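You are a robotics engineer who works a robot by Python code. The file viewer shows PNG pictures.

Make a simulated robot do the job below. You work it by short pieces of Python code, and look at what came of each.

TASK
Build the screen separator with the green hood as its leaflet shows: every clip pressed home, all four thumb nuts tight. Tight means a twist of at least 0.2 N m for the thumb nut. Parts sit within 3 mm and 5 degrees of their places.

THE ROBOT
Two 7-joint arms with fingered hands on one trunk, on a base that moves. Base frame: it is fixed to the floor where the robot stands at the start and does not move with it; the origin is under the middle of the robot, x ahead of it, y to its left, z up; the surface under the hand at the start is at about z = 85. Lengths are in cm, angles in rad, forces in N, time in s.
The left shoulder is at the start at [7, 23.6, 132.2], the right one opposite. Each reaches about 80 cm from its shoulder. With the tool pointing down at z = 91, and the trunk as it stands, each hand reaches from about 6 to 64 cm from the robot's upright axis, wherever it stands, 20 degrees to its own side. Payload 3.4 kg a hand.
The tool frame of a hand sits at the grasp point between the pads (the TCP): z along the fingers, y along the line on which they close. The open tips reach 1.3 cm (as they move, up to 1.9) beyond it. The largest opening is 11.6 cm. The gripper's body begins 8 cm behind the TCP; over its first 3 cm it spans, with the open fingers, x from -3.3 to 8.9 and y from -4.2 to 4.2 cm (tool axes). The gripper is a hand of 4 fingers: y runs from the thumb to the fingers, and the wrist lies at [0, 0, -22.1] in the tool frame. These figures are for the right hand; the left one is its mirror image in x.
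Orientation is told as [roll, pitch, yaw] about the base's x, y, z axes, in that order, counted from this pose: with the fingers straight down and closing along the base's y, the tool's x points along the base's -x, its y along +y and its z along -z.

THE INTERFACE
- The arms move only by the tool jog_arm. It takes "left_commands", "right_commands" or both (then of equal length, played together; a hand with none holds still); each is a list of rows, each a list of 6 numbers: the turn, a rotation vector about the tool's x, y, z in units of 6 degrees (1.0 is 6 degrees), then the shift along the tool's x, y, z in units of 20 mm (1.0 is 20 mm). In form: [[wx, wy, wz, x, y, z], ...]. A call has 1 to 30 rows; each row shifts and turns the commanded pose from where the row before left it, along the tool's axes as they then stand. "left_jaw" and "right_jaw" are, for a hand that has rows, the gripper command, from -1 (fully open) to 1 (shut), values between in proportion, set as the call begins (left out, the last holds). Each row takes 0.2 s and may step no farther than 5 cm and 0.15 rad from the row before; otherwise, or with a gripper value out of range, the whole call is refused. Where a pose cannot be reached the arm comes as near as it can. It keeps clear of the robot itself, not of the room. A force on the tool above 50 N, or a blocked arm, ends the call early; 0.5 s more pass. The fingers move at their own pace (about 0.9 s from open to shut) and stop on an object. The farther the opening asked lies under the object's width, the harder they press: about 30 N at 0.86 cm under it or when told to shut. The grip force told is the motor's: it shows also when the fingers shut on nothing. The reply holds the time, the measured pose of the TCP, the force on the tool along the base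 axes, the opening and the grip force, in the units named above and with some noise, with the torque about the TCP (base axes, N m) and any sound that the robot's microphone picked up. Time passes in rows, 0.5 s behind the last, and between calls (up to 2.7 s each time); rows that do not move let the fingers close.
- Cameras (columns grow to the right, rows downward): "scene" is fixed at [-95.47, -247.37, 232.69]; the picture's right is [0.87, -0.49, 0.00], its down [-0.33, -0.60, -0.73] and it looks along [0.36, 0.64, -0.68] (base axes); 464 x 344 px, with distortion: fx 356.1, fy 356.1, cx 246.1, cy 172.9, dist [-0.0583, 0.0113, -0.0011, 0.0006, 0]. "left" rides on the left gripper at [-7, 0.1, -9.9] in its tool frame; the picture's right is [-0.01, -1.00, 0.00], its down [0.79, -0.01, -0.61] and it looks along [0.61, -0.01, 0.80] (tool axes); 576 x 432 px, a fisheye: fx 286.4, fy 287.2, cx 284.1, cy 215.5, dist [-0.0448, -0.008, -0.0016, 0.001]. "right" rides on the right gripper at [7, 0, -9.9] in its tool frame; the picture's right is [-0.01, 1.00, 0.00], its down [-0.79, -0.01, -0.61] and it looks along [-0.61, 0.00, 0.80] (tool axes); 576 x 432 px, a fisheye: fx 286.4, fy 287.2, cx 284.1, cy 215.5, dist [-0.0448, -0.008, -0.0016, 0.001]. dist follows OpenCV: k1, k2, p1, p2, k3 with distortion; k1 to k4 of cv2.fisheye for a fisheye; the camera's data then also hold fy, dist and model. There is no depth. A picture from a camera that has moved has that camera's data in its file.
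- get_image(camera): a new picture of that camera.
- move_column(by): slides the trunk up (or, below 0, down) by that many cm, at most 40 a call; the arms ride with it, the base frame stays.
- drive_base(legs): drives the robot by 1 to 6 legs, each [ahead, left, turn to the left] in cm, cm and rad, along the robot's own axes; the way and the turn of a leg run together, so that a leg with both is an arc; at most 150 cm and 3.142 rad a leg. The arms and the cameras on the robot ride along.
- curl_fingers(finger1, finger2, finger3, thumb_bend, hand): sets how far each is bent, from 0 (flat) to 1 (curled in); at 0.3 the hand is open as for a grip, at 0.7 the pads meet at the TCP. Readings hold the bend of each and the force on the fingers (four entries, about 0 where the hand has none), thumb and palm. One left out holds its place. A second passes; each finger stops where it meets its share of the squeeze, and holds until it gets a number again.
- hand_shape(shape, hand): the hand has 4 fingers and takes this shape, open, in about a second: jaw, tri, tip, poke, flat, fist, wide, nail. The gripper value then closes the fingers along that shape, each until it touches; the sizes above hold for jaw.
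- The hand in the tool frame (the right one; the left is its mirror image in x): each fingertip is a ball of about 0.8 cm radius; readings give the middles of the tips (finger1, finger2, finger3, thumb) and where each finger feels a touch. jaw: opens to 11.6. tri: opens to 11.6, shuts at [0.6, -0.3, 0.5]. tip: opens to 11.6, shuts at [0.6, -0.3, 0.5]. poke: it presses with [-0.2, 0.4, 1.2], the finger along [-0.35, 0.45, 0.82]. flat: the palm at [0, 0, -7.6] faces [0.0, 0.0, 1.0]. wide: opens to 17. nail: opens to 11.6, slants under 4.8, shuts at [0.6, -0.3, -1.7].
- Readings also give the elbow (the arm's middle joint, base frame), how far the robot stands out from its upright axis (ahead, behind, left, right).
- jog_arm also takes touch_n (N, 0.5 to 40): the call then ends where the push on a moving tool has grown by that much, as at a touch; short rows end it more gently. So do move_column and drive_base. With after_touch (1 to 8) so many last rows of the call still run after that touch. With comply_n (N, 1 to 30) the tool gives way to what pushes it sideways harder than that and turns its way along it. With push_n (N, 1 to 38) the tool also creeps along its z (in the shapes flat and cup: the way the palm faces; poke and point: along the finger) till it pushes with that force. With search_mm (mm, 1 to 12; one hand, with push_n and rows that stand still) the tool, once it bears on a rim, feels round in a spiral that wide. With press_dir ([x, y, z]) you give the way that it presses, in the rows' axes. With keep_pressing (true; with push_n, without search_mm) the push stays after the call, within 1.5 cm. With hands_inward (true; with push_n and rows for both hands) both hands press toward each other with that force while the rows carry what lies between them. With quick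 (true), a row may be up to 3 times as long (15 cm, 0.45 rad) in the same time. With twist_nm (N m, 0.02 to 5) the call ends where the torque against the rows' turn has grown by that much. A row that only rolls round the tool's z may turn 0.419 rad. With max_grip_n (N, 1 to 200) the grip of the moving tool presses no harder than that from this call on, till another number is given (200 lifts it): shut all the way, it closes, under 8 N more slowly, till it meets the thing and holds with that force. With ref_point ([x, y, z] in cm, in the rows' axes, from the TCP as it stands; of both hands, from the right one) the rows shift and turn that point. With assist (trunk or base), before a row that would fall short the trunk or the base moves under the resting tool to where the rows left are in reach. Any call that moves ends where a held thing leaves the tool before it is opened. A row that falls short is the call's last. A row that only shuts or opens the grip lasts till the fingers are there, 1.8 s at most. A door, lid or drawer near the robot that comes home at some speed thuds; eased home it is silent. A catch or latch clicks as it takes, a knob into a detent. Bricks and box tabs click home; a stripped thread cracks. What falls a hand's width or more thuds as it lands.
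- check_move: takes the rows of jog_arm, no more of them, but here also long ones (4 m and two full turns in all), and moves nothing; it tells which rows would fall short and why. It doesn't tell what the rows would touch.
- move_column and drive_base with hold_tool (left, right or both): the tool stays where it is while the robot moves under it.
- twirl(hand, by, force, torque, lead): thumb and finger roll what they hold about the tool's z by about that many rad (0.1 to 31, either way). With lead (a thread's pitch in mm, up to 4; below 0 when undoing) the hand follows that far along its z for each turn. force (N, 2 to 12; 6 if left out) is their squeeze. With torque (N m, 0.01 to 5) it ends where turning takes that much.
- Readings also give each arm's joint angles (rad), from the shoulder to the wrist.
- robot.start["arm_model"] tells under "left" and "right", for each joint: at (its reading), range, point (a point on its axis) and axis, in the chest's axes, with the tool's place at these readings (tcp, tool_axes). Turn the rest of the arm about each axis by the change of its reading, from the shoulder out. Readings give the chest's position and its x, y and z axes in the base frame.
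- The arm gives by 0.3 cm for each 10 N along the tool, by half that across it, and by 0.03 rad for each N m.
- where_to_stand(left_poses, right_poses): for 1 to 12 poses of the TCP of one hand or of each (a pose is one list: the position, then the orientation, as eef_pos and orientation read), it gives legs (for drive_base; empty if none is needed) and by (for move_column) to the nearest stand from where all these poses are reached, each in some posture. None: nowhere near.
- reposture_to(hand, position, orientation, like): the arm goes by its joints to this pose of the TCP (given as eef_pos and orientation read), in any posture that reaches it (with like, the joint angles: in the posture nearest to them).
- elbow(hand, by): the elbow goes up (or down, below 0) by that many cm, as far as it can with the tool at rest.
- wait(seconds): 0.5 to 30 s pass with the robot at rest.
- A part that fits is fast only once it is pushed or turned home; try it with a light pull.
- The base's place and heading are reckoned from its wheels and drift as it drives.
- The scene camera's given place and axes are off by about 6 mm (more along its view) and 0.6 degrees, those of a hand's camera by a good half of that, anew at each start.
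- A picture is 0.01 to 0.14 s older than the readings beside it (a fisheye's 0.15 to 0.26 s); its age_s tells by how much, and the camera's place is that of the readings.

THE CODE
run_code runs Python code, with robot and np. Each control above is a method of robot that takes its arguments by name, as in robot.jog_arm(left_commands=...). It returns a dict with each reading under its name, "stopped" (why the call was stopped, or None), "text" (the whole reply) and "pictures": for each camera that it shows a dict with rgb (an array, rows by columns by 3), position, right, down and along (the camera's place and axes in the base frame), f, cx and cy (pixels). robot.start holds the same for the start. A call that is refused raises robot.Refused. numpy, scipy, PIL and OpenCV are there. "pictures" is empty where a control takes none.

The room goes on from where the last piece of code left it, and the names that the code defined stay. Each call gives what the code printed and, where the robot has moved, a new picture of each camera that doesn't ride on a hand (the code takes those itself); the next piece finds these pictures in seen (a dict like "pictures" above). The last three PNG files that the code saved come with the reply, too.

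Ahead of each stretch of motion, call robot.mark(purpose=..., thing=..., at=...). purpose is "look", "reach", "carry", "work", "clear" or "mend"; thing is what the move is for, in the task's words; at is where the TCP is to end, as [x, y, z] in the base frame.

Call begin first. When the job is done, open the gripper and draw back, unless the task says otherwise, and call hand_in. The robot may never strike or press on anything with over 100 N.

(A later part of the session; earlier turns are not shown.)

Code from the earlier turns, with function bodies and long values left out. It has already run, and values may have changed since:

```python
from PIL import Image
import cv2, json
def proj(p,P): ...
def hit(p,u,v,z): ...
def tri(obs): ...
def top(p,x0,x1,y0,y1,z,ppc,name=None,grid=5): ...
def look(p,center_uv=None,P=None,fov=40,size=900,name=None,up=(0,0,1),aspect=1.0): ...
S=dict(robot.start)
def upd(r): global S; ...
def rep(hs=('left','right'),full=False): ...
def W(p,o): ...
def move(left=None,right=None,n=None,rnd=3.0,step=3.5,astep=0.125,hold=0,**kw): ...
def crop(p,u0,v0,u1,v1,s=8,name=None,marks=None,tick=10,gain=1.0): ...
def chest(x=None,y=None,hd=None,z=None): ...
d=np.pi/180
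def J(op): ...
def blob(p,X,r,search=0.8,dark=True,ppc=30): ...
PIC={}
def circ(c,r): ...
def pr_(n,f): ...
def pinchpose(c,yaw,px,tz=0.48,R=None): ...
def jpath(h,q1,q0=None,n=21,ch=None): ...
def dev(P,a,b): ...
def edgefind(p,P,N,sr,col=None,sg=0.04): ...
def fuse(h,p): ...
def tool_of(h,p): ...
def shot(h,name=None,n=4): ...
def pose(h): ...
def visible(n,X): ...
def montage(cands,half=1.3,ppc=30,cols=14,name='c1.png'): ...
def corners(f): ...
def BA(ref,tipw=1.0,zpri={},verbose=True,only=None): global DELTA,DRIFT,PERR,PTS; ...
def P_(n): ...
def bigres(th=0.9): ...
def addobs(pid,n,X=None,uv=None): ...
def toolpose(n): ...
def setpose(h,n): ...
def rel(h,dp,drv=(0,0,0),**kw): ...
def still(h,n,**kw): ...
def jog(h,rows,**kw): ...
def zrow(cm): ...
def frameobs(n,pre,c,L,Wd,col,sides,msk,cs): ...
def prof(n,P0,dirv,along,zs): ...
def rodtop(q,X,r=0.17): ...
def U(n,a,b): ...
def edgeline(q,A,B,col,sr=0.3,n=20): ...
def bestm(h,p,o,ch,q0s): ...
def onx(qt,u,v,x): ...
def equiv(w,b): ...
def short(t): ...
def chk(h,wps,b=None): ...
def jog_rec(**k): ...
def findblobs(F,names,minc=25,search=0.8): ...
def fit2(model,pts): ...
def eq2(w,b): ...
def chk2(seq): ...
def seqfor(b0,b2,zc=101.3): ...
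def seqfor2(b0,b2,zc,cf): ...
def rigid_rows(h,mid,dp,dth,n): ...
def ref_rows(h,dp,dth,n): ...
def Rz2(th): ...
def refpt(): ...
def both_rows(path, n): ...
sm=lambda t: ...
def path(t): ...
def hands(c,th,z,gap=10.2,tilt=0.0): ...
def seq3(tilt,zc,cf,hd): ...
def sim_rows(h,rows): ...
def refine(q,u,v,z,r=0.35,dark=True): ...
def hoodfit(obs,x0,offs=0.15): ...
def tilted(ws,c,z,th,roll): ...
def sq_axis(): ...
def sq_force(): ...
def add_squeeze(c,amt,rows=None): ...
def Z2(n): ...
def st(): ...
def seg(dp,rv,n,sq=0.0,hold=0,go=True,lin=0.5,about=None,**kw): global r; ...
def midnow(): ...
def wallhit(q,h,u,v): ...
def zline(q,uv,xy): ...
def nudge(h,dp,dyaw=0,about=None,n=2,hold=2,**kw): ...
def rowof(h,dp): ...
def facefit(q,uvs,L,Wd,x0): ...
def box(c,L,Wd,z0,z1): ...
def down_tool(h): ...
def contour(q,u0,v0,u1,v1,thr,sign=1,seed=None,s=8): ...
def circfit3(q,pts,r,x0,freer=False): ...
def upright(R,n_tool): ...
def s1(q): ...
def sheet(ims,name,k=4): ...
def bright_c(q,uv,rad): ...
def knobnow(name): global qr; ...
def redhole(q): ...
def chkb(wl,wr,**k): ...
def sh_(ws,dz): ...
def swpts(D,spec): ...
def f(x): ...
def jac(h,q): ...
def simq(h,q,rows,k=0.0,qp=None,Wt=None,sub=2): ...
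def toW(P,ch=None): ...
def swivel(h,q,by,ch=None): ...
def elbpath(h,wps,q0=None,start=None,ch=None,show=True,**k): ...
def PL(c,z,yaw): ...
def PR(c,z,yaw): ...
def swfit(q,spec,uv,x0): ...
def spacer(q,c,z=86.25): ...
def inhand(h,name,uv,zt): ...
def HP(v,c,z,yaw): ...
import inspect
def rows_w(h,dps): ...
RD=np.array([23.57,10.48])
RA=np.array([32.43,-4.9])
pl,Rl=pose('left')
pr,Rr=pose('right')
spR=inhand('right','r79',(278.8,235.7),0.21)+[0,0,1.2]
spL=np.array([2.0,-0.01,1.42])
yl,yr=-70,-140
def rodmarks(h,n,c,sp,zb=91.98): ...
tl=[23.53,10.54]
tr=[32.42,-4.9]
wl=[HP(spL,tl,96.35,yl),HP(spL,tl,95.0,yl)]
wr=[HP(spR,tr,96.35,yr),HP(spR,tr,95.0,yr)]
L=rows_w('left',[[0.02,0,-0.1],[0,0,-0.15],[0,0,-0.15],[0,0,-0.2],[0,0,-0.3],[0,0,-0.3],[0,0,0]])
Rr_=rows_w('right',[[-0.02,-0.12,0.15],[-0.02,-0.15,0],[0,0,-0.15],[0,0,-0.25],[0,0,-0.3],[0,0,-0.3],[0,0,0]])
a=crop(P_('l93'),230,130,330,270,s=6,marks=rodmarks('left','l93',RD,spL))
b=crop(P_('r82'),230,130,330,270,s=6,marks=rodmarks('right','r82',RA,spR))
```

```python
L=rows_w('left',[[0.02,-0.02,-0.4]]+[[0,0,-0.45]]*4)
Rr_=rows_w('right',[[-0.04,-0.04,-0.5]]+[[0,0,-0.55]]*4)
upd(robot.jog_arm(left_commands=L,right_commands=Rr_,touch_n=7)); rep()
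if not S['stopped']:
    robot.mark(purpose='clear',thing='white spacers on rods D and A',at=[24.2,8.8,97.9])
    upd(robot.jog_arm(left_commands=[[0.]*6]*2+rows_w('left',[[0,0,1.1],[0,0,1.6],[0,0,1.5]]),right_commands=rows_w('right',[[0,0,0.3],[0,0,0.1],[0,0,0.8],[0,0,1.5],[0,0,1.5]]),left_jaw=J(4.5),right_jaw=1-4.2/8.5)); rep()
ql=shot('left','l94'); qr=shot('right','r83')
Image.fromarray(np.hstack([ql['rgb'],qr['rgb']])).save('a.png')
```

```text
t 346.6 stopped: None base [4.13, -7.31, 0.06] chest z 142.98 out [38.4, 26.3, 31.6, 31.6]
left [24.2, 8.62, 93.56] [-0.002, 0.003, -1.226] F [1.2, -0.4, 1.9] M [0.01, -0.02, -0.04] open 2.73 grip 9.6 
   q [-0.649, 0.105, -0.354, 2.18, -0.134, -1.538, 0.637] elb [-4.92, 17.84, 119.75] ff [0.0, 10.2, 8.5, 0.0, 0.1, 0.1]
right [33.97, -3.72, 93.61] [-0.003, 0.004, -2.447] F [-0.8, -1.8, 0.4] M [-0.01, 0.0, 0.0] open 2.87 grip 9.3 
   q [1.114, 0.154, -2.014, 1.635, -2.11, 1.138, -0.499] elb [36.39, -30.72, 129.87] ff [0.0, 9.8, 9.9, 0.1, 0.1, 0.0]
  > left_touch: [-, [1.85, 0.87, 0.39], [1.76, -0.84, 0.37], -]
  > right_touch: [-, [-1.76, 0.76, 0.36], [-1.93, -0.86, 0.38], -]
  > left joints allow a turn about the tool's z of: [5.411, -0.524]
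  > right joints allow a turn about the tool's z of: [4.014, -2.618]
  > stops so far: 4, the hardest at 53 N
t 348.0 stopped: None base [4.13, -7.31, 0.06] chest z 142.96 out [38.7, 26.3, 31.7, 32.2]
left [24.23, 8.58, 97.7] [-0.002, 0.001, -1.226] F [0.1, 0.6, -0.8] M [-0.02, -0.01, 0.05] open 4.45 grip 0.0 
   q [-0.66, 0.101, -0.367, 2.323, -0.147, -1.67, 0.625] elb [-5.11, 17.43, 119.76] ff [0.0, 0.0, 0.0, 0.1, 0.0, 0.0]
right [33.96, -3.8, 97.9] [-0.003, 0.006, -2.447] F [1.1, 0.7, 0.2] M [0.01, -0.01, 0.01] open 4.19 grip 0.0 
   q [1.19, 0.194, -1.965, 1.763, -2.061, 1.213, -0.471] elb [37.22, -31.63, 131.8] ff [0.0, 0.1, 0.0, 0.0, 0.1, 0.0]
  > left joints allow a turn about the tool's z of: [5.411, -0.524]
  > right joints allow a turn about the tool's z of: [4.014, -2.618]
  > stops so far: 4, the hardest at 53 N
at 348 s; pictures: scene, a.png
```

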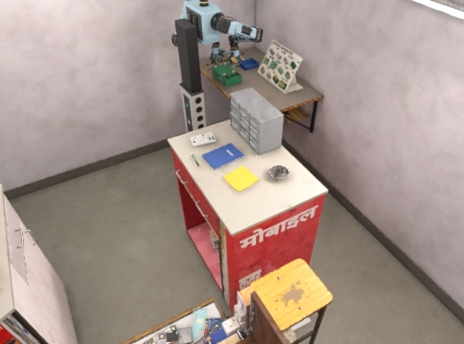

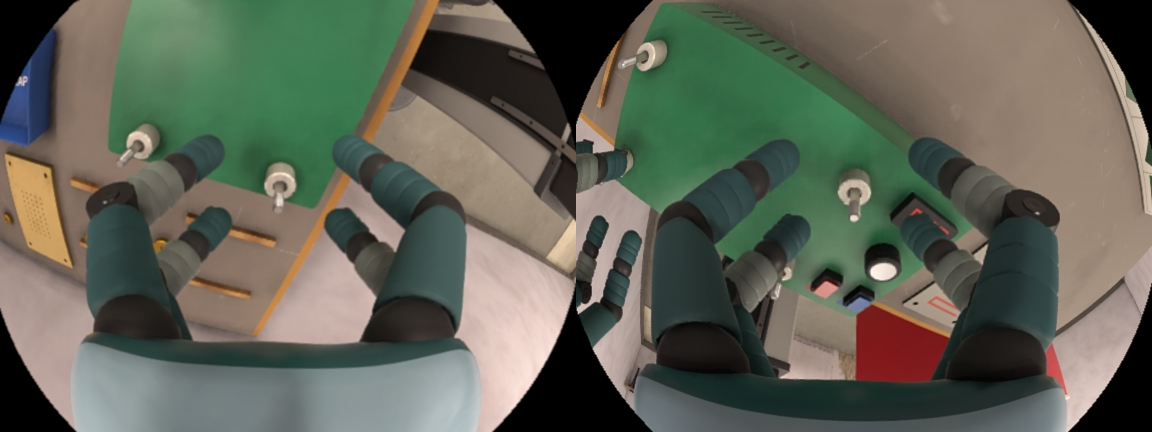

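```python
out=[]
for n in PIC:
    h,s,p=PIC[n]
    if h not in('left','right'): continue
    try: q=P_(n)
    except Exception as e: continue
    for nm,c in (('heat',[28,-28.8,85.5]),):
        v=np.array(c)-q['position']; dist=np.linalg.norm(v); ang=np.degrees(np.arccos(v@q['along']/dist)); uv=proj(q,c)
        if ang<55 and dist<40: out.append((n,s,round(dist),round(ang),uv.round(0).tolist(),q['position'].round(0).tolist()))
for o in out: print(o)
```

```text
('r0', 0, 39, 43, [201.0, 23.0], [30.0, -18.0, 123.0])
('r1', 1, 38, 46, [255.0, -6.0], [34.0, -25.0, 123.0])
('l48', 5, 27, 28, [413.0, 170.0], [41.0, -39.0, 107.0])
('l49', 5, 22, 30, [432.0, 231.0], [40.0, -40.0, 100.0])
('r12', 5, 37, 34, [378.0, 356.0], [42.0, -61.0, 99.0])
('l50', 5, 23, 30, [431.0, 234.0], [40.0, -41.0, 100.0])
('r13', 5, 37, 34, [378.0, 356.0], [42.0, -60.0, 99.0])
('l51', 5, 24, 28, [423.0, 219.0], [40.0, -41.0, 102.0])
('r14', 5, 38, 32, [376.0, 343.0], [42.0, -60.0, 101.0])
('l52', 5, 30, 24, [393.0, 168.0], [40.0, -41.0, 110.0])
('l53', 5, 31, 48, [421.0, 27.0], [31.0, -15.0, 113.0])
('r16', 5, 32, 41, [446.0, 101.0], [41.0, -17.0, 112.0])
('l54', 5, 23, 25, [368.0, 128.0], [36.0, -32.0, 107.0])
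('r17', 5, 36, 19, [340.0, 293.0], [45.0, -55.0, 105.0])
('l55', 5, 18, 25, [399.0, 173.0], [37.0, -33.0, 100.0])
('r18', 5, 32, 27, [350.0, 332.0], [44.0, -54.0, 98.0])
('l56', 5, 20, 23, [383.0, 162.0], [37.0, -34.0, 103.0])
('r19', 5, 33, 23, [347.0, 310.0], [43.0, -54.0, 101.0])
('l57', 5, 18, 29, [378.0, 107.0], [35.0, -29.0, 103.0])
('r20', 5, 30, 20, [345.0, 293.0], [44.0, -48.0, 101.0])
('l58', 5, 27, 41, [356.0, 31.0], [32.0, -23.0, 112.0])
('r21', 5, 32, 13, [344.0, 195.0], [45.0, -40.0, 110.0])
('r22', 5, 31, 32, [420.0, 139.0], [45.0, -22.0, 110.0])
('r24', 6, 37, 48, [517.0, 221.0], [45.0, -1.0, 104.0])
('r25', 6, 35, 53, [535.0, 250.0], [45.0, -1.0, 99.0])
('r40', 6, 26, 41, [483.0, 250.0], [45.0, -43.0, 99.0])
('r41', 6, 24, 46, [498.0, 280.0], [45.0, -43.0, 96.0])
('r42', 6, 24, 46, [498.0, 281.0], [45.0, -43.0, 96.0])
('r43', 6, 24, 46, [498.0, 281.0], [45.0, -43.0, 96.0])
('r54', 6, 13, 52, [264.0, -33.0], [26.0, -26.0, 98.0])
('l66', 6, 29, 37, [104.0, 192.0], [15.0, -12.0, 105.0])
('l67', 6, 28, 37, [102.0, 197.0], [15.0, -12.0, 104.0])
('l68', 6, 28, 38, [101.0, 197.0], [16.0, -12.0, 104.0])
('l69', 6, 28, 37, [101.0, 199.0], [15.0, -12.0, 104.0])
('l70', 6, 28, 38, [99.0, 201.0], [15.0, -12.0, 104.0])
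('l71', 6, 29, 37, [107.0, 191.0], [15.0, -12.0, 106.0])
('l72', 6, 28, 37, [102.0, 196.0], [15.0, -12.0, 104.0])
('r57', 6, 21, 55, [239.0, -41.0], [25.0, -23.0, 106.0])
('r65', 6, 27, 35, [425.0, 315.0], [49.0, -16.0, 98.0])
('r66', 6, 26, 38, [431.0, 332.0], [49.0, -16.0, 96.0])
('r67', 6, 26, 38, [431.0, 332.0], [49.0, -16.0, 96.0])
('r68', 6, 33, 53, [513.0, 109.0], [32.0, -5.0, 108.0])
('r69', 6, 32, 53, [519.0, 119.0], [32.0, -5.0, 107.0])
('r70', 6, 32, 53, [519.0, 120.0], [32.0, -5.0, 107.0])
('r71', 6, 32, 53, [520.0, 121.0], [32.0, -5.0, 106.0])
('r72', 6, 31, 54, [525.0, 123.0], [32.0, -5.0, 106.0])
('r74', 6, 32, 52, [515.0, 117.0], [32.0, -5.0, 107.0])
('r76', 6, 32, 53, [515.0, 117.0], [32.0, -5.0, 107.0])
('r77', 6, 40, 35, [216.0, 375.0], [54.0, -2.0, 98.0])
('r78', 6, 39, 39, [213.0, 391.0], [54.0, -2.0, 96.0])
('r79', 6, 39, 39, [213.0, 391.0], [54.0, -2.0, 96.0])
('r80', 6, 38, 27, [404.0, 276.0], [39.0, 0.0, 108.0])
('r81', 6, 38, 29, [407.0, 286.0], [39.0, 1.0, 107.0])
('r82', 6, 37, 29, [407.0, 289.0], [39.0, 0.0, 106.0])
('r83', 6, 38, 28, [404.0, 281.0], [39.0, 0.0, 107.0])
at 348 s; pictures: none, as the robot has not moved
```

```python
a=look(P_('r41'),P=[30,-28.8,85.5],fov=55,size=1100,aspect=2.2); b=look(P_('r66'),P=[30,-28.8,85.5],fov=55,size=1100,aspect=2.2)
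Image.fromarray(np.vstack([a,b])).save('a.png')
Image.fromarray(np.hstack([P_('l55')['rgb'],P_('r54')['rgb']])).save('b.png')
import glob; print(sorted(glob.glob('*.png')))
```

```text
['a.png', 'b.png', 'c.png', 'c1.png', 'c2.png', 'c3.png', 'l.png', 'l0.png', 'leaf.png', 'r.png', 'r0.png', 's.png', 's0.png', 't1.png', 't2.png', 'tl.png', 'tr.png', 'ts.png']
at 348 s; pictures: a.png, b.png
```

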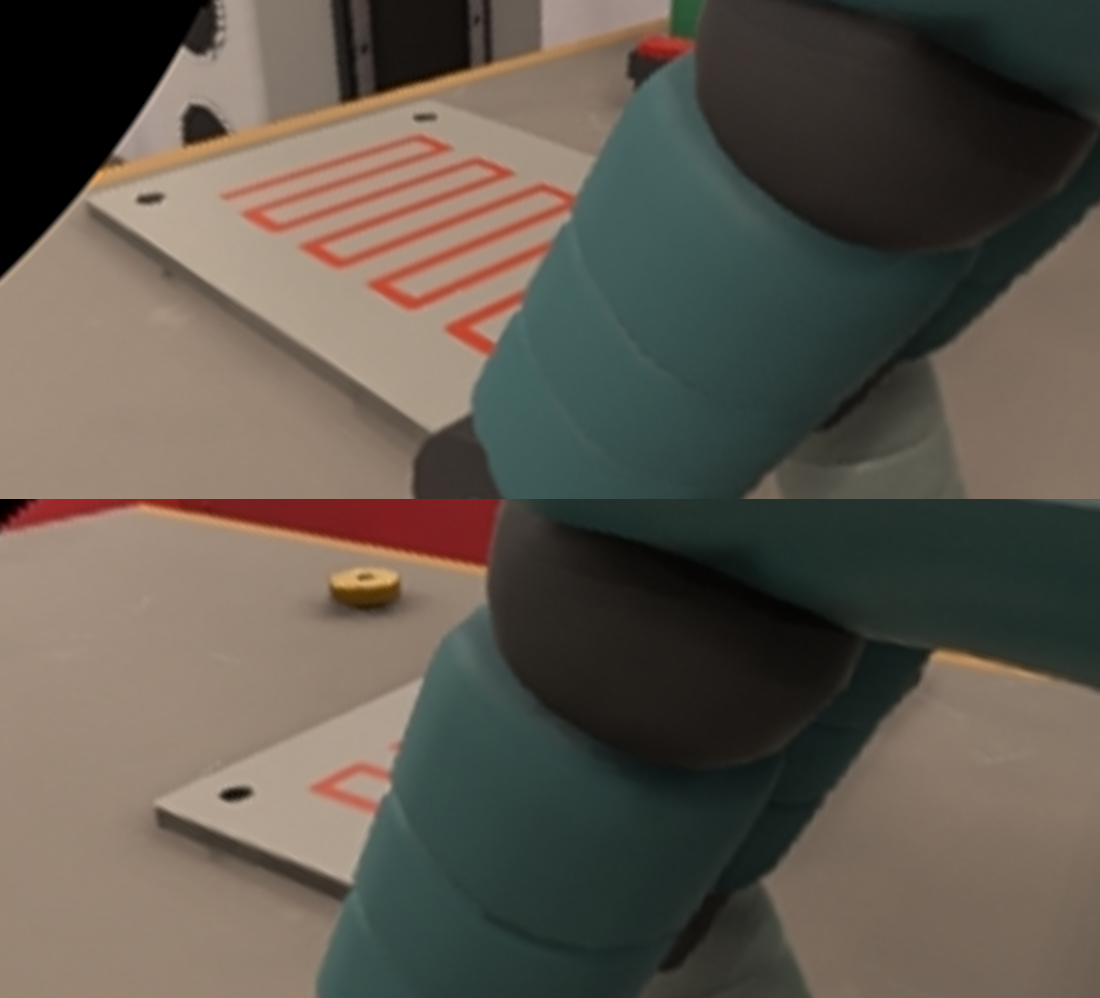

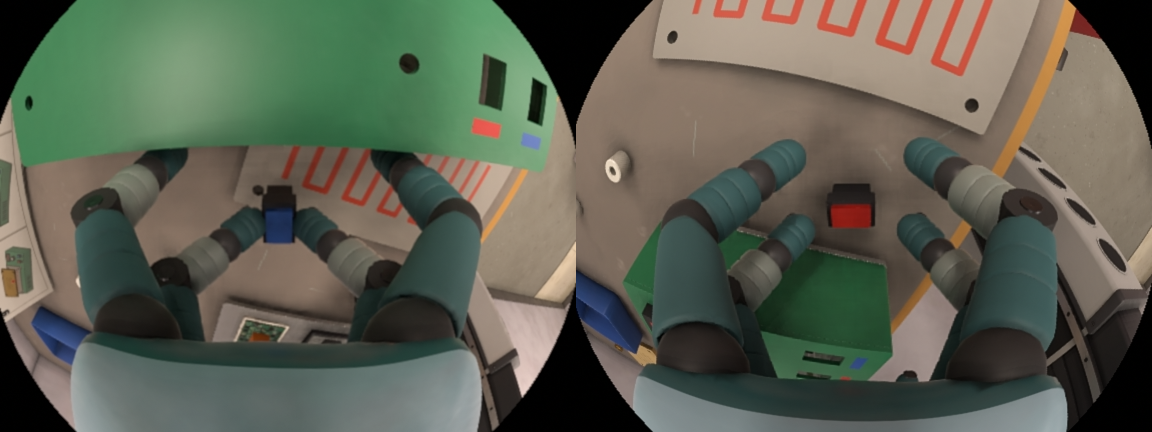

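```python
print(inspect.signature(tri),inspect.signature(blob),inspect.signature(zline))
ims=[]
for n,c in (('r54',[35.67,-24.42]),('r66',[35.67,-24.42]),('r54',[20.2,-24.4]),('r41',[20.2,-24.4]),('r41',[20.2,-33.2]),('r83',[35.67,-24.42])):
    q=P_(n); u,v=proj(q,[c[0],c[1],85.6]); u=round(u);v=round(v)
    ims.append(crop(q,u-20,v-20,u+20,v+20,s=10))
Image.fromarray(np.vstack([np.hstack(ims[:3]),np.hstack(ims[3:])])).save('a.png')
```

```text
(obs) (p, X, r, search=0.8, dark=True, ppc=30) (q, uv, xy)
at 348 s; pictures: a.png
```

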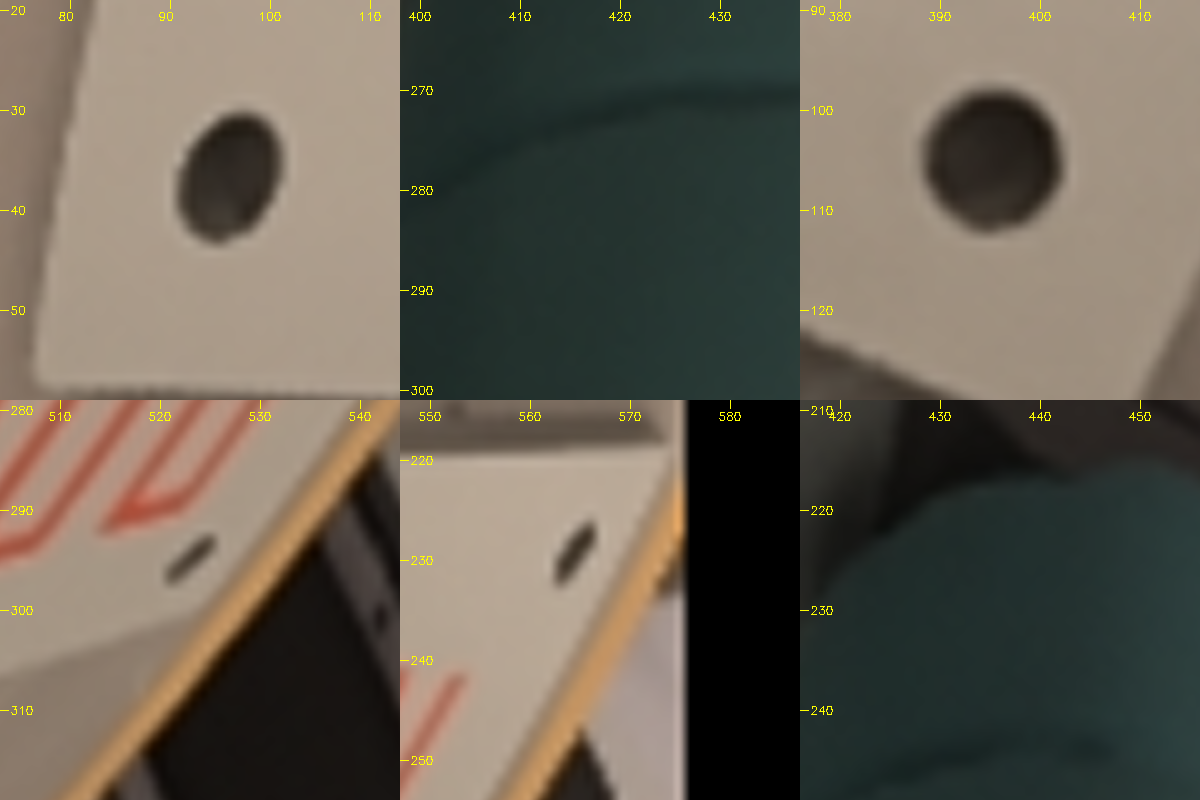

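```python
print(tri([(P_('r54'),395.3,105),(P_('r41'),523,295)]))
q=P_('r66'); u,v=proj(q,[35.69,-33.23,85.6]); u=round(u);v=round(v)
a=crop(q,u-30,v-30,u+30,v+30,s=10)
b=look(P_('r41'),P=[27,-34.4,85.3],fov=35,size=1200,aspect=1.5)
Image.fromarray(a).save('a.png'); Image.fromarray((255*(b/255.)**0.8).astype(np.uint8)).save('b.png')
for z in (85.45,85.6,85.75,85.9):
    print(z,hit(P_('r54'),96,36.8,z).round(2),hit(P_('r54'),395.3,105,z).round(2),hit(P_('r41'),523,295,z).round(2),hit(P_('r41'),564.5,229.3,z).round(2))
```

```text
(array([ 20.11406589, -24.48519579,  85.06514239]), [array([-0.7,  0.2]), array([ 0.3, -0.1])])
85.45 [ 35.57 -24.5   85.45] [ 20.27 -24.55  85.45] [ 21.05 -25.15  85.45] [ 21.08 -33.7   85.45]
85.6 [ 35.46 -24.52  85.6 ] [ 20.34 -24.57  85.6 ] [ 21.39 -25.42  85.6 ] [ 21.43 -33.84  85.6 ]
85.75 [ 35.35 -24.53  85.75] [ 20.41 -24.59  85.75] [ 21.74 -25.68  85.75] [ 21.77 -33.98  85.75]
85.9 [ 35.24 -24.55  85.9 ] [ 20.48 -24.6   85.9 ] [ 22.09 -25.95  85.9 ] [ 22.12 -34.12  85.9 ]
at 348 s; pictures: a.png, b.png
```

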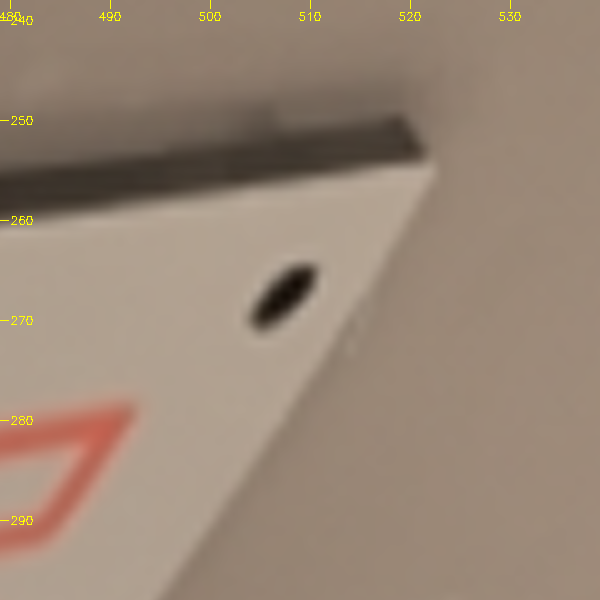

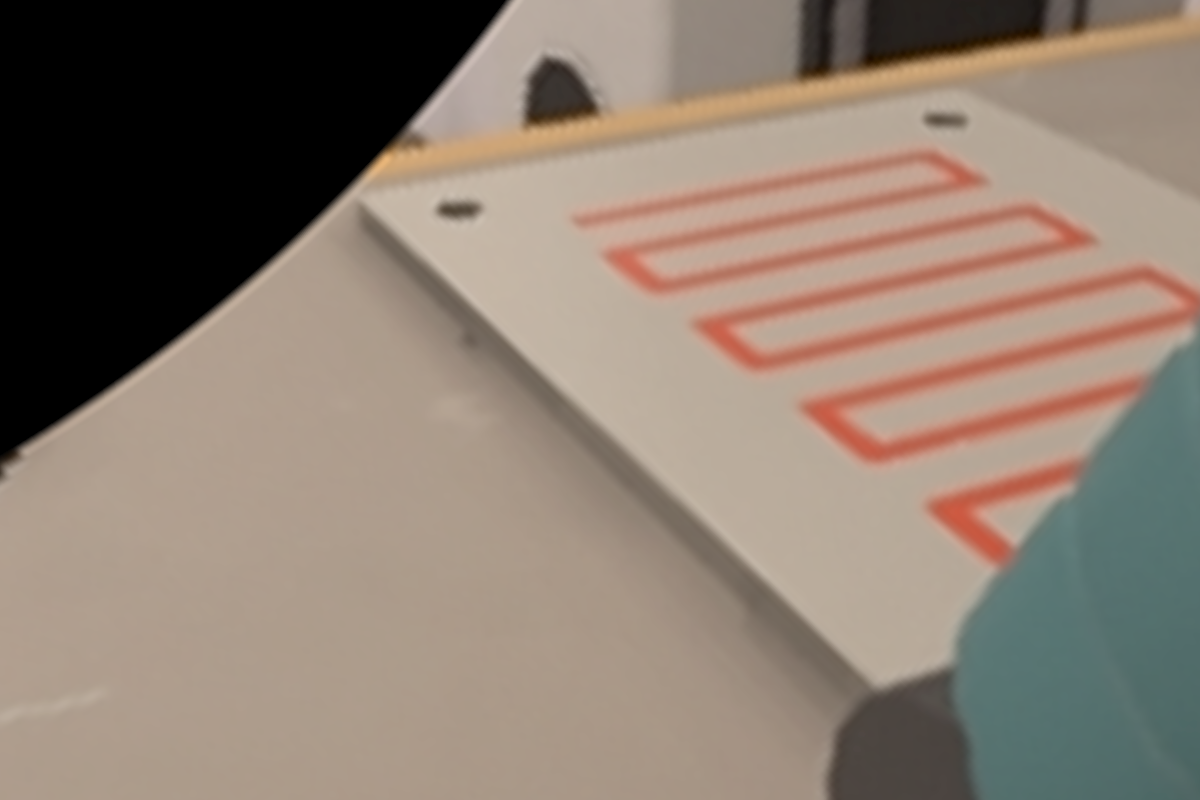

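```python
HC=np.array([27.95,-28.85]); TC=np.array([53.6,29.96]); CC=np.array([28.0,2.8])
def T(c,z,yaw): return W([c[0],c[1],z],[0,0,yaw*d])
pl,Rl=pose('left'); pr,Rr=pose('right')
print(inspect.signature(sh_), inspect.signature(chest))
for dz in (0,-3,-5,-7):
    wl0=[(pl+[0,0,1],Rl),T([40,22],100,-80),T(TC,93-dz,-88.4)]
    wl1=sh_([T(TC,86.3,-88.4),T(TC,94,-88.4),T([40,18],99,-90),T(CC,99,-90),T(CC,94.9,-90)],dz)
    wr0=[(pr+[0,0,1],Rr),T([30,-18],99,-160),T(HC,93-dz,-180)]
    wr1=sh_([T(HC,86.3,-180),T(HC,96,-170),T([28,-14],99,-130),T(CC,99,-90),T(CC,94.5,-90)],dz)
    print(dz,wl1[0][0],chk('left',wl0+wl1),'|',chk('right',wr0+wr1)); elbpath('left',wl0+wl1[:1]); elbpath('left',wl0+wl1); elbpath('right',wr0+wr1[:1]); elbpath('right',wr0+wr1)
```

```text
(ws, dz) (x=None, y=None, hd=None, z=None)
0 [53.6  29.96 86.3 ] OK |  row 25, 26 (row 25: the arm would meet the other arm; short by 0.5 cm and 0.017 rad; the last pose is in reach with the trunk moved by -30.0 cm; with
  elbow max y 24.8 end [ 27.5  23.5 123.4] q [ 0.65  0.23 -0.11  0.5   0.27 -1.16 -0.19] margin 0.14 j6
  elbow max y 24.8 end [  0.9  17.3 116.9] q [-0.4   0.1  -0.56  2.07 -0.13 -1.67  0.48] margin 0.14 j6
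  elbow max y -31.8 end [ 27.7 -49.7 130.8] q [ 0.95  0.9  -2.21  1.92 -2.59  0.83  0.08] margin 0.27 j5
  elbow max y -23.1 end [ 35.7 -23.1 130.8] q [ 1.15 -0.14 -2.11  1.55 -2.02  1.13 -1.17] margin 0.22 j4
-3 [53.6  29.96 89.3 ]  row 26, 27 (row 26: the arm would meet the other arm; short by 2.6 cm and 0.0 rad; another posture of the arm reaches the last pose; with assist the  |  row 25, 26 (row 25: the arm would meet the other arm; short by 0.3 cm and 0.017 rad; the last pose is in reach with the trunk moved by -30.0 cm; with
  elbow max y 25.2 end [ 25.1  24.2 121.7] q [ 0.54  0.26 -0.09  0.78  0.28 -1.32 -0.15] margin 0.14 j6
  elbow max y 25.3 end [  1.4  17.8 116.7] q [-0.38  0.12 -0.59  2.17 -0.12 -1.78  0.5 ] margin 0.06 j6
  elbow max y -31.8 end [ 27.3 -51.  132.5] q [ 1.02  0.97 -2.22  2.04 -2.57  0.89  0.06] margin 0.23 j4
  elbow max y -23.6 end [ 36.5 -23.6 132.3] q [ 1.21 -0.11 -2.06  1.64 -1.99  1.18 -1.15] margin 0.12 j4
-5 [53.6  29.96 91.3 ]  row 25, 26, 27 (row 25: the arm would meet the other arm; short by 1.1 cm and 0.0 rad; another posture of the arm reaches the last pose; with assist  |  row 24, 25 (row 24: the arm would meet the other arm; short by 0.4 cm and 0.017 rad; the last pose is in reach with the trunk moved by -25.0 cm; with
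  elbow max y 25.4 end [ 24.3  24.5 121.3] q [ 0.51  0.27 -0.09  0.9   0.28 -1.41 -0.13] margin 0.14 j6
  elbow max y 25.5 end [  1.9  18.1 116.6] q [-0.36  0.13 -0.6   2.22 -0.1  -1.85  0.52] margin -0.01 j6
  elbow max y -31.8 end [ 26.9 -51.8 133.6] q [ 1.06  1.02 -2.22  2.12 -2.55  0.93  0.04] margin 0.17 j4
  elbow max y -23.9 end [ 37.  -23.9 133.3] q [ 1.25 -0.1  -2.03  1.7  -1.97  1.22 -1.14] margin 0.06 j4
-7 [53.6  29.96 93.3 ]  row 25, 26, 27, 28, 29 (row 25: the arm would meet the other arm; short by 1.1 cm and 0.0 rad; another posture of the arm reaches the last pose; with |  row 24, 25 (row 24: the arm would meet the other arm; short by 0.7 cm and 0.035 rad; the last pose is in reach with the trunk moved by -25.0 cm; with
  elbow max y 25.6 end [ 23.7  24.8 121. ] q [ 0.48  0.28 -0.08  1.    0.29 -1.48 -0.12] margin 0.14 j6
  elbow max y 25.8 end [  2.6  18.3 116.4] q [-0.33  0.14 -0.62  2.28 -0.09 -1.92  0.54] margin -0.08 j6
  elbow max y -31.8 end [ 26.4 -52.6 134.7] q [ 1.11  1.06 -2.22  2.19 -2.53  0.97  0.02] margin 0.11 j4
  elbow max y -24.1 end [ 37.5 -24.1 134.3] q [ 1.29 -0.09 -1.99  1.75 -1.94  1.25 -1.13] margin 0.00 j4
at 348 s; pictures: scene
```

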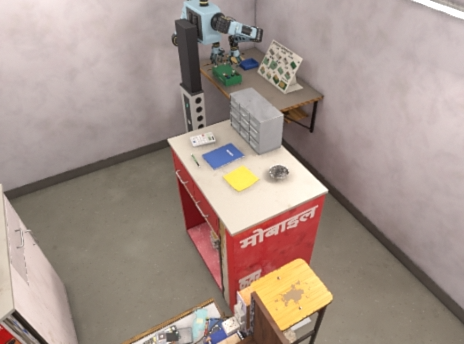

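```python
wl0=[(pl+[0,0,1],Rl),T([40,22],99,-80),T(TC,95,-88.4),T(TC,92,-88.4)]
wr0=[(pr+[0,0,1],Rr),T([30,-18],99,-165),T(HC,95,-180),T(HC,90.5,-180)]
print(chkb(wl0,wr0)); elbpath('left',wl0)
robot.mark(purpose='reach',thing='heater plate',at=[HC[0],HC[1],86.3])
move(left=wl0,right=wr0,hold=3,right_jaw=1-12.6/8.5); rep()
print(S['right_fingertips'])
ql=shot('left','l95'); qr=shot('right','r84')
Image.fromarray(np.hstack([ql['rgb'],qr['rgb']])).save('a.png')
```

```text
(14, 'every row is in reach')
  elbow max y 25.1 end [ 24.1  24.7 121.2] q [ 0.5   0.28 -0.09  0.94  0.29 -1.43 -0.13] margin 0.17 j4
t 352.3 stopped: None base [4.13, -7.31, 0.06] chest z 142.93 out [58.3, 26.3, 38.6, 53.0]
left [53.76, 30.13, 91.82] [-0.004, -0.006, -1.542] F [-0.2, -0.3, 0.1] M [0.06, 0.01, 0.0] open 4.5 grip 0.1 
   q [0.504, 0.279, -0.091, 0.918, 0.297, -1.426, -0.131] elb [24.5, 24.75, 121.22] ff [0.0, 0.0, 0.0, 0.1, 0.0, 0.0]
right [27.9, -28.89, 90.33] [0.004, 0.002, -3.132] F [-0.2, -0.2, 0.6] M [0.01, 0.01, 0.02] open 12.66 grip 0.1 
   q [0.99, 1.018, -2.154, 2.091, -2.567, 0.941, 0.01] elb [26.52, -51.64, 132.49] ff [0.1, 0.0, 0.1, 0.0, 0.0, 0.1]
  > left joints allow a turn about the tool's z of: [3.142, -3.491]
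  > right joints allow a turn about the tool's z of: [3.316, -3.316]
  > stops so far: 4, the hardest at 53 N
[[1.84, 7.1, 0.2], [-2.01, 7.09, 0.22], [-1.9, -7.1, 0.17], [1.89, -7.18, 0.22]]
at 352 s; pictures: scene, a.png
```

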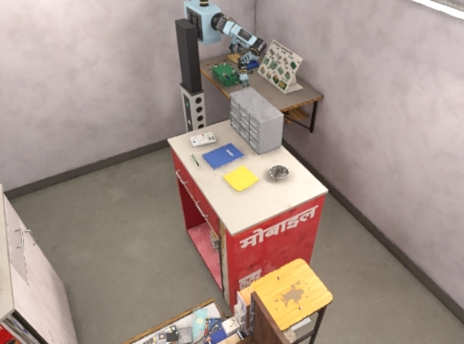

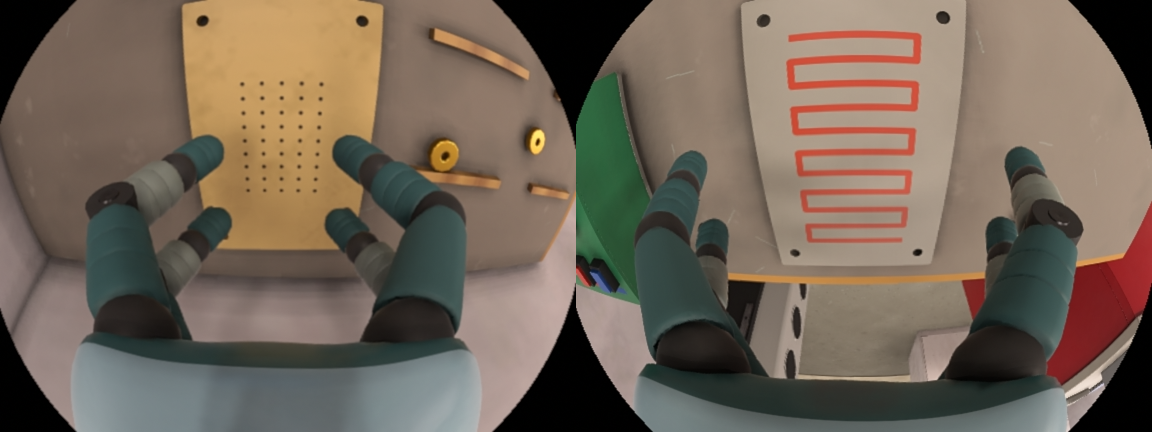

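```python
def darkc(q,u,v,rad=9):
    im=q['rgb'].astype(float).mean(2); u0,v0=int(round(u)),int(round(v))
    for it in range(2):
        ys,xs=np.mgrid[max(v0-rad,0):v0+rad+1,u0-rad:u0+rad+1]; sub=im[ys,xs]; m=(xs-u0)**2+(ys-v0)**2<=rad*rad
        bg=np.percentile(sub[m],80); lo=np.percentile(sub[m],4); w=np.clip((bg-sub)/(bg-lo)*2-0.5,0,1)*m
        c=np.array([(w*xs).sum(),(w*ys).sum()])/w.sum(); u0,v0=int(round(c[0])),int(round(c[1]))
    return c,np.sqrt(w.sum()/np.pi)
q=P_('r84'); U=[darkc(q,*uv,rad=r_)[0] for uv,r_ in (((187.5,20),11),((367,17),11),((219,252.5),7),((341.5,252.5),7))]; print(np.round(U,1))
for z in (85.3,85.45,85.6,85.75):
    Hh=np.array([hit(q,*u,z) for u in U]); print(z,Hh[:,:2].round(2).tolist(),[round(np.linalg.norm(Hh[i]-Hh[j]),2) for i,j in ((0,1),(2,3),(0,2),(1,3))])
top(q,17,39,-37,-21,85.45,40,'a.png')
q=P_('l95'); U2=[darkc(q,*uv,rad=r_)[0] for uv,r_ in (((202.5,20),10),((362,20),10))]
for z in (85.45,85.6,85.75,85.9):
    Hh=np.array([hit(q,*u,z) for u in U2]); print(z,Hh[:,:2].round(2).tolist(),np.linalg.norm(Hh[0]-Hh[1]))
top(q,45,62,19,41,85.7,40,'b.png');
```

```text
[[187.1  20.3]
 [366.7  17.1]
 [218.7 252.5]
 [341.2 252. ]]
85.3 [[35.57, -24.39], [35.6, -33.23], [20.08, -24.42], [20.11, -33.27]] [np.float64(8.84), np.float64(8.85), np.float64(15.49), np.float64(15.49)]
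85.45 [[35.56, -24.44], [35.59, -33.19], [20.23, -24.47], [20.26, -33.23]] [np.float64(8.75), np.float64(8.76), np.float64(15.33), np.float64(15.33)]
85.6 [[35.55, -24.49], [35.58, -33.14], [20.38, -24.52], [20.41, -33.19]] [np.float64(8.66), np.float64(8.67), np.float64(15.17), np.float64(15.17)]
85.75 [[35.54, -24.54], [35.57, -33.1], [20.53, -24.57], [20.56, -33.14]] [np.float64(8.57), np.float64(8.58), np.float64(15.01), np.float64(15.01)]
85.45 [[58.28, 22.42], [49.36, 22.14]] 8.927836677359478
85.6 [[58.24, 22.43], [49.4, 22.16]] 8.846710307641851
85.75 [[58.2, 22.44], [49.44, 22.17]] 8.765583937924225
85.9 [[58.16, 22.45], [49.48, 22.18]] 8.684457568206598
at 352 s; pictures: a.png, b.png
```

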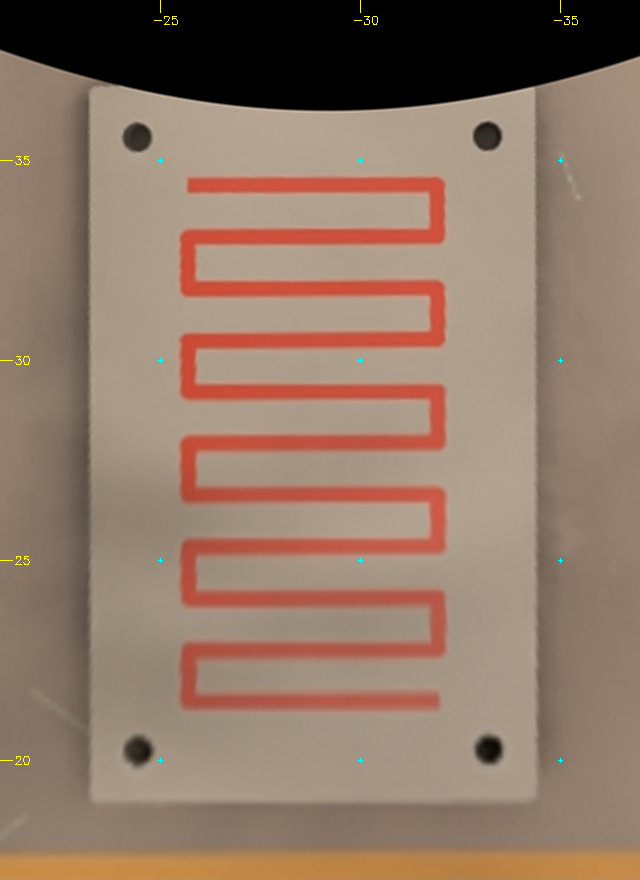

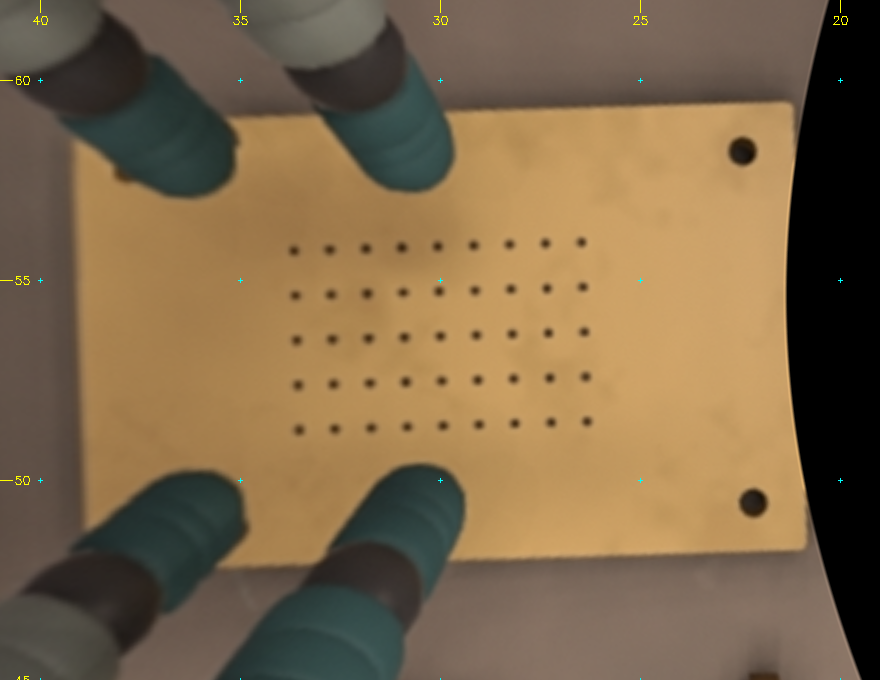

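```python
q=P_('r84'); top(q,13,22,-37,-21,85.05,60,'a.png',grid=1);
HC=np.array([27.87,-28.83])
pr,Rr=pose('right')
w1=[T([38,-28.83],90,-180),T([40.1,-28.83],87,-180),T([40.1,-28.83],86.4,-180),T([30.5,-28.83],86.4,-180),T([30.5,-28.83],89,-180),T([16,-28.83],89,-180),T([14.3,-28.83],85.7,-180),T([14.3,-28.83],90,-180)]
print(chk('right',w1)); elbpath('right',w1[:-1]); 
for yf,c in ((-270,[28,7.1]),(-90,[28,-1.5])):
    w2=w1+[T([22,-22],99,(-180*2+yf)/3),T(c,99,yf),T(c,93.9,yf)]
    print(chk('right',w2)); elbpath('right',w2)
```

```text
row 12, 13, 14 (row 12: joint 5 at its end (1 is at the shoulder); short by 0.7 cm and 0.0 rad; another posture of the arm reaches the last pose; wit
  elbow max y -47.6 end [ 22.9 -50.7 127.4] q [ 0.63  0.94 -2.23  2.04 -3.06  0.98  0.39] margin -0.20 j5
 row 12, 13 (row 12: joint 5 at its end (1 is at the shoulder); short by 1.9 cm and 0.0 rad; another posture of the arm reaches the last pose; with as
  elbow max y -23.1 end [ 26.3 -23.1 120.4] q [ 0.56 -0.14 -1.55  1.34 -2.58  1.51  1.57] margin -0.20 j5
 row 12, 13, 14 (row 12: joint 5 at its end (1 is at the shoulder); short by 1.7 cm and 0.0 rad; another posture of the arm reaches the last pose; wit
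  elbow max y -27.7 end [ 36.2 -27.7 129.3] q [ 1.1   0.04 -2.08  1.7  -2.15  1.18 -1.18] margin -0.20 j5
at 352 s; pictures: scene, a.png
```

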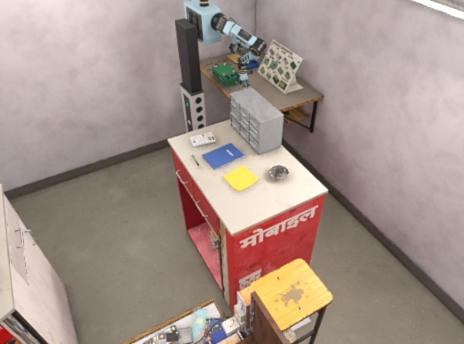

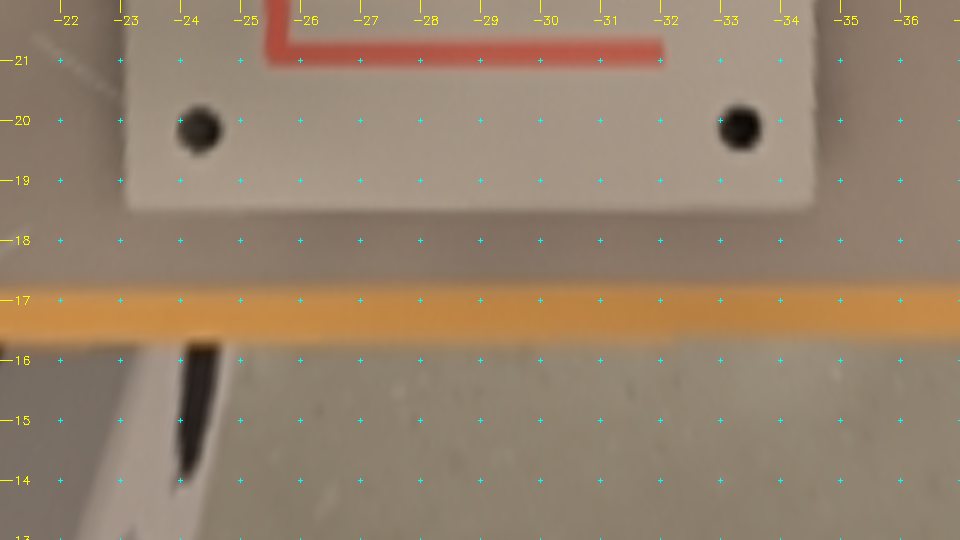

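```python
ims=[]
for n in ('r84','r54','l66','r57','r41','l55'):
    q=P_(n); print(n,q['position'].round(1))
    im=top(q,14.5,19.5,-29,-17,85.05,48,grid=1); cv2.putText(im,n,(250,60),0,0.7,(0,255,0),2); ims.append(im)
Image.fromarray(np.vstack([np.hstack(ims[i:i+2]) for i in (0,2,4)])).save('a.png')
```

```text
r84 [ 34.5 -29.1  99.7]
r54 [ 26.3 -25.9  98.1]
l66 [ 15.5 -11.7 105.1]
r57 [ 25.  -22.8 105.5]
r41 [ 44.8 -43.3  95.7]
l55 [ 36.7 -33.3 100.2]
at 352 s; pictures: a.png
```

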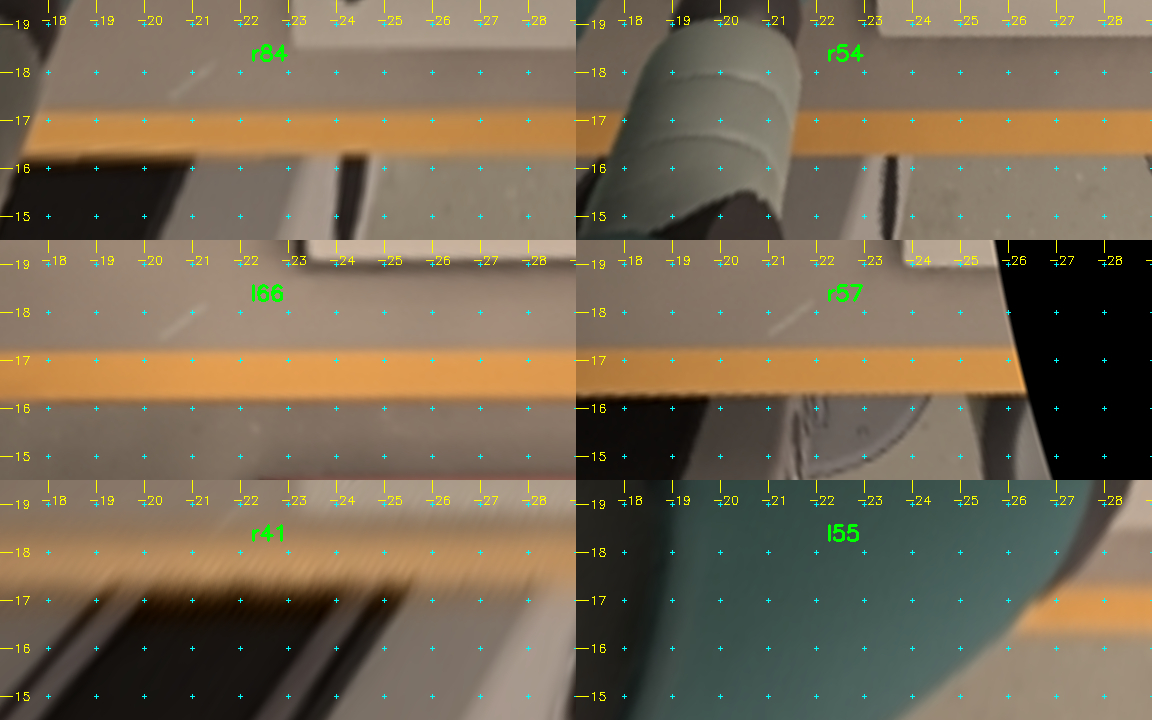

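```python
y0=-28.83
def plan_h(yp,yg,yf,c,xs=40.1,xe=29.2):
    w1=[T([38,y0],90,(yp-180)/2),T([xs,y0],87,yp),T([xs,y0],86.4,yp),T([xe,y0],86.4,yp),T([xe,y0],89,yp),T([14,y0],89,yg),T([13.4,y0],85.7,yg)]
    w2=w1+[T([13.4,y0],90,yg),T([22,-22],99,(yg*2+yf)/3),T(c,99,yf),T(c,93.9,yf)]
    return w1,w2
for yp,yg,yf,c in ((-90,0,-90,[28,7.1]),(-270,-360,-270,[28,-1.5]),(-180,-180,-270,[28,7.1])):
    w1,w2=plan_h(yp,yg,yf,c); print(yp,yg,yf,chk('right',w1)[:90]); elbpath('right',w1[:4]); elbpath('right',w1); elbpath('right',w2)
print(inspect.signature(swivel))
q0=np.array(S['right_joint angles'])
for by in (-0.6,-0.3,0.3,0.6):
    q1=swivel('right',q0,by); print(by,np.round(q1,2),toW([jac('right',q1)[3][3]],None).round(1))
    w1,w2=plan_h(-180,-180,-270,[28,7.1]); elbpath('right',w1,q0=q1); elbpath('right',w2,q0=q1)
```

```text
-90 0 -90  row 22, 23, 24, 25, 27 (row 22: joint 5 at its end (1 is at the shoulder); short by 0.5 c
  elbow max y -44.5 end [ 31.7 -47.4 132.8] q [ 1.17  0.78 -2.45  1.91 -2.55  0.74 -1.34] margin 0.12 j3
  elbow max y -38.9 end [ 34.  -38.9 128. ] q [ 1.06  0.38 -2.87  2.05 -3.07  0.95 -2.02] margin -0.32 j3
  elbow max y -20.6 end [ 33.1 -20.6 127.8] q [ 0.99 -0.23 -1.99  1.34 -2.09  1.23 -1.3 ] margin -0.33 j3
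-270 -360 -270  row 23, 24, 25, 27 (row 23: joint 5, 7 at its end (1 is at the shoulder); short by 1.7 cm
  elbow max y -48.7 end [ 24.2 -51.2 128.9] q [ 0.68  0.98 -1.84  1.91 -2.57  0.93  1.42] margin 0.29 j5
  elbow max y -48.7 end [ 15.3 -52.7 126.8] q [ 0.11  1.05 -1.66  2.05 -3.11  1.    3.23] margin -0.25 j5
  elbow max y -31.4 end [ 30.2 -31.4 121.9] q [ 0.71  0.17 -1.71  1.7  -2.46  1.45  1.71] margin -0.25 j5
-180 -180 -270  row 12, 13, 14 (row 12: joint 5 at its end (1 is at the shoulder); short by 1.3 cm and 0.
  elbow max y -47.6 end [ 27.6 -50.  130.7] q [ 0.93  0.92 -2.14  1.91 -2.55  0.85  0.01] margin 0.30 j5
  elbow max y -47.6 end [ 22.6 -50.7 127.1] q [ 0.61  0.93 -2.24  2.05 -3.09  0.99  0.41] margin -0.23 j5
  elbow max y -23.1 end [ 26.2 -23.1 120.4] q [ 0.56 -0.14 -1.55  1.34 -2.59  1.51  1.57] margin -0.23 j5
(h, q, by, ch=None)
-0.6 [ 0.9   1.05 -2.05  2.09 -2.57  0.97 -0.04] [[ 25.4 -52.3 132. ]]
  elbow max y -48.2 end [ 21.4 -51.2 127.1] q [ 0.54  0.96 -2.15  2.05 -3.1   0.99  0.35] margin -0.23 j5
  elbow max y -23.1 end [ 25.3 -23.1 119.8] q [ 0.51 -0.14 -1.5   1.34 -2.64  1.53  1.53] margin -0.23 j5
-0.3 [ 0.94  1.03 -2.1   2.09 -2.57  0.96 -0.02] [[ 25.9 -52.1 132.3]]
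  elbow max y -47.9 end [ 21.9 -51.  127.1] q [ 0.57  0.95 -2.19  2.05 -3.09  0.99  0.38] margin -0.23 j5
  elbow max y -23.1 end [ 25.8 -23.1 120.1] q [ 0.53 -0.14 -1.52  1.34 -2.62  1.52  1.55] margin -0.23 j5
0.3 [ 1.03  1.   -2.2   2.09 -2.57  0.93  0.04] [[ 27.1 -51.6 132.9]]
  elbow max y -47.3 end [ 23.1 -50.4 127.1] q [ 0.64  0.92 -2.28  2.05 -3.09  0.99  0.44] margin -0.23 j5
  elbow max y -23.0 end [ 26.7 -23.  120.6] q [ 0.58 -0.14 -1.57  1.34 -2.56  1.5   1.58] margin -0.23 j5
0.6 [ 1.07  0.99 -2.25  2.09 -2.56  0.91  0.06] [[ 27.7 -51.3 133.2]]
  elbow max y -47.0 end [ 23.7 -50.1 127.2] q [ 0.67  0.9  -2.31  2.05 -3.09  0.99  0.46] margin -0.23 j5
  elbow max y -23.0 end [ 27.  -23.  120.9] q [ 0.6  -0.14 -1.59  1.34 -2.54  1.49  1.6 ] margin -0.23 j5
at 352 s; pictures: scene
```

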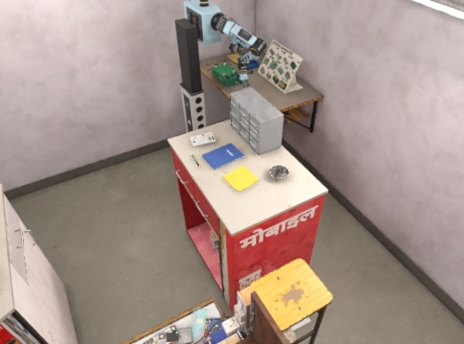

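```python
robot.mark(purpose='reach',thing='heater plate',at=[HC[0],HC[1],86.2])
move(right=[T(HC,87.2,-179.9)],n=4,right_jaw=1-12.0/8.5)
move(right=[T(HC,85.6,-179.9)],n=5,touch_n=6); rep(('right',)); print(S['right_fingertips'])
qr=shot('right','r85'); Image.fromarray(qr['rgb']).resize((1152,864),Image.BICUBIC).save('a.png')
```

```text
t 355.2 stopped: stopped in row 5 (right hand): the force on the tool changed by as much as was asked; the commanded pose now lies on the row's line, as far along as the tool got base [4.13, -7.31, 0.06] chest z 142.92 out [58.3, 26.3, 38.6, 51.6]
right [27.67, -28.85, 86.07] [-0.006, -0.003, 3.142] F [-0.7, 0.4, 2.3] M [-0.09, -0.03, 0.01] open 12.01 grip 0.0 
   q [0.892, 0.929, -2.136, 1.92, -2.595, 0.843, 0.033] elb [26.76, -50.14, 130.39] ff [1.3, 0.7, 0.5, 0.1, 0.4, 0.0]
  > right_touch: [[1.9, 6.93, 0.97], [-1.89, 6.78, 0.98], [-1.92, -6.83, 1.11], [1.86, -6.81, 1.05]]
  > right joints allow a turn about the tool's z of: [3.84, -3.316]
  > stops so far: 4, the hardest at 53 N
  > stopped in row 5 (right hand): the force on the tool changed by as much as was asked; the commanded pose now lies on the row's line, as far along as the tool got
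[[1.88, 6.84, 0.27], [-1.9, 6.79, 0.33], [-1.85, -6.77, 0.37], [1.97, -6.78, 0.41]]
at 355 s; pictures: scene, a.png
```

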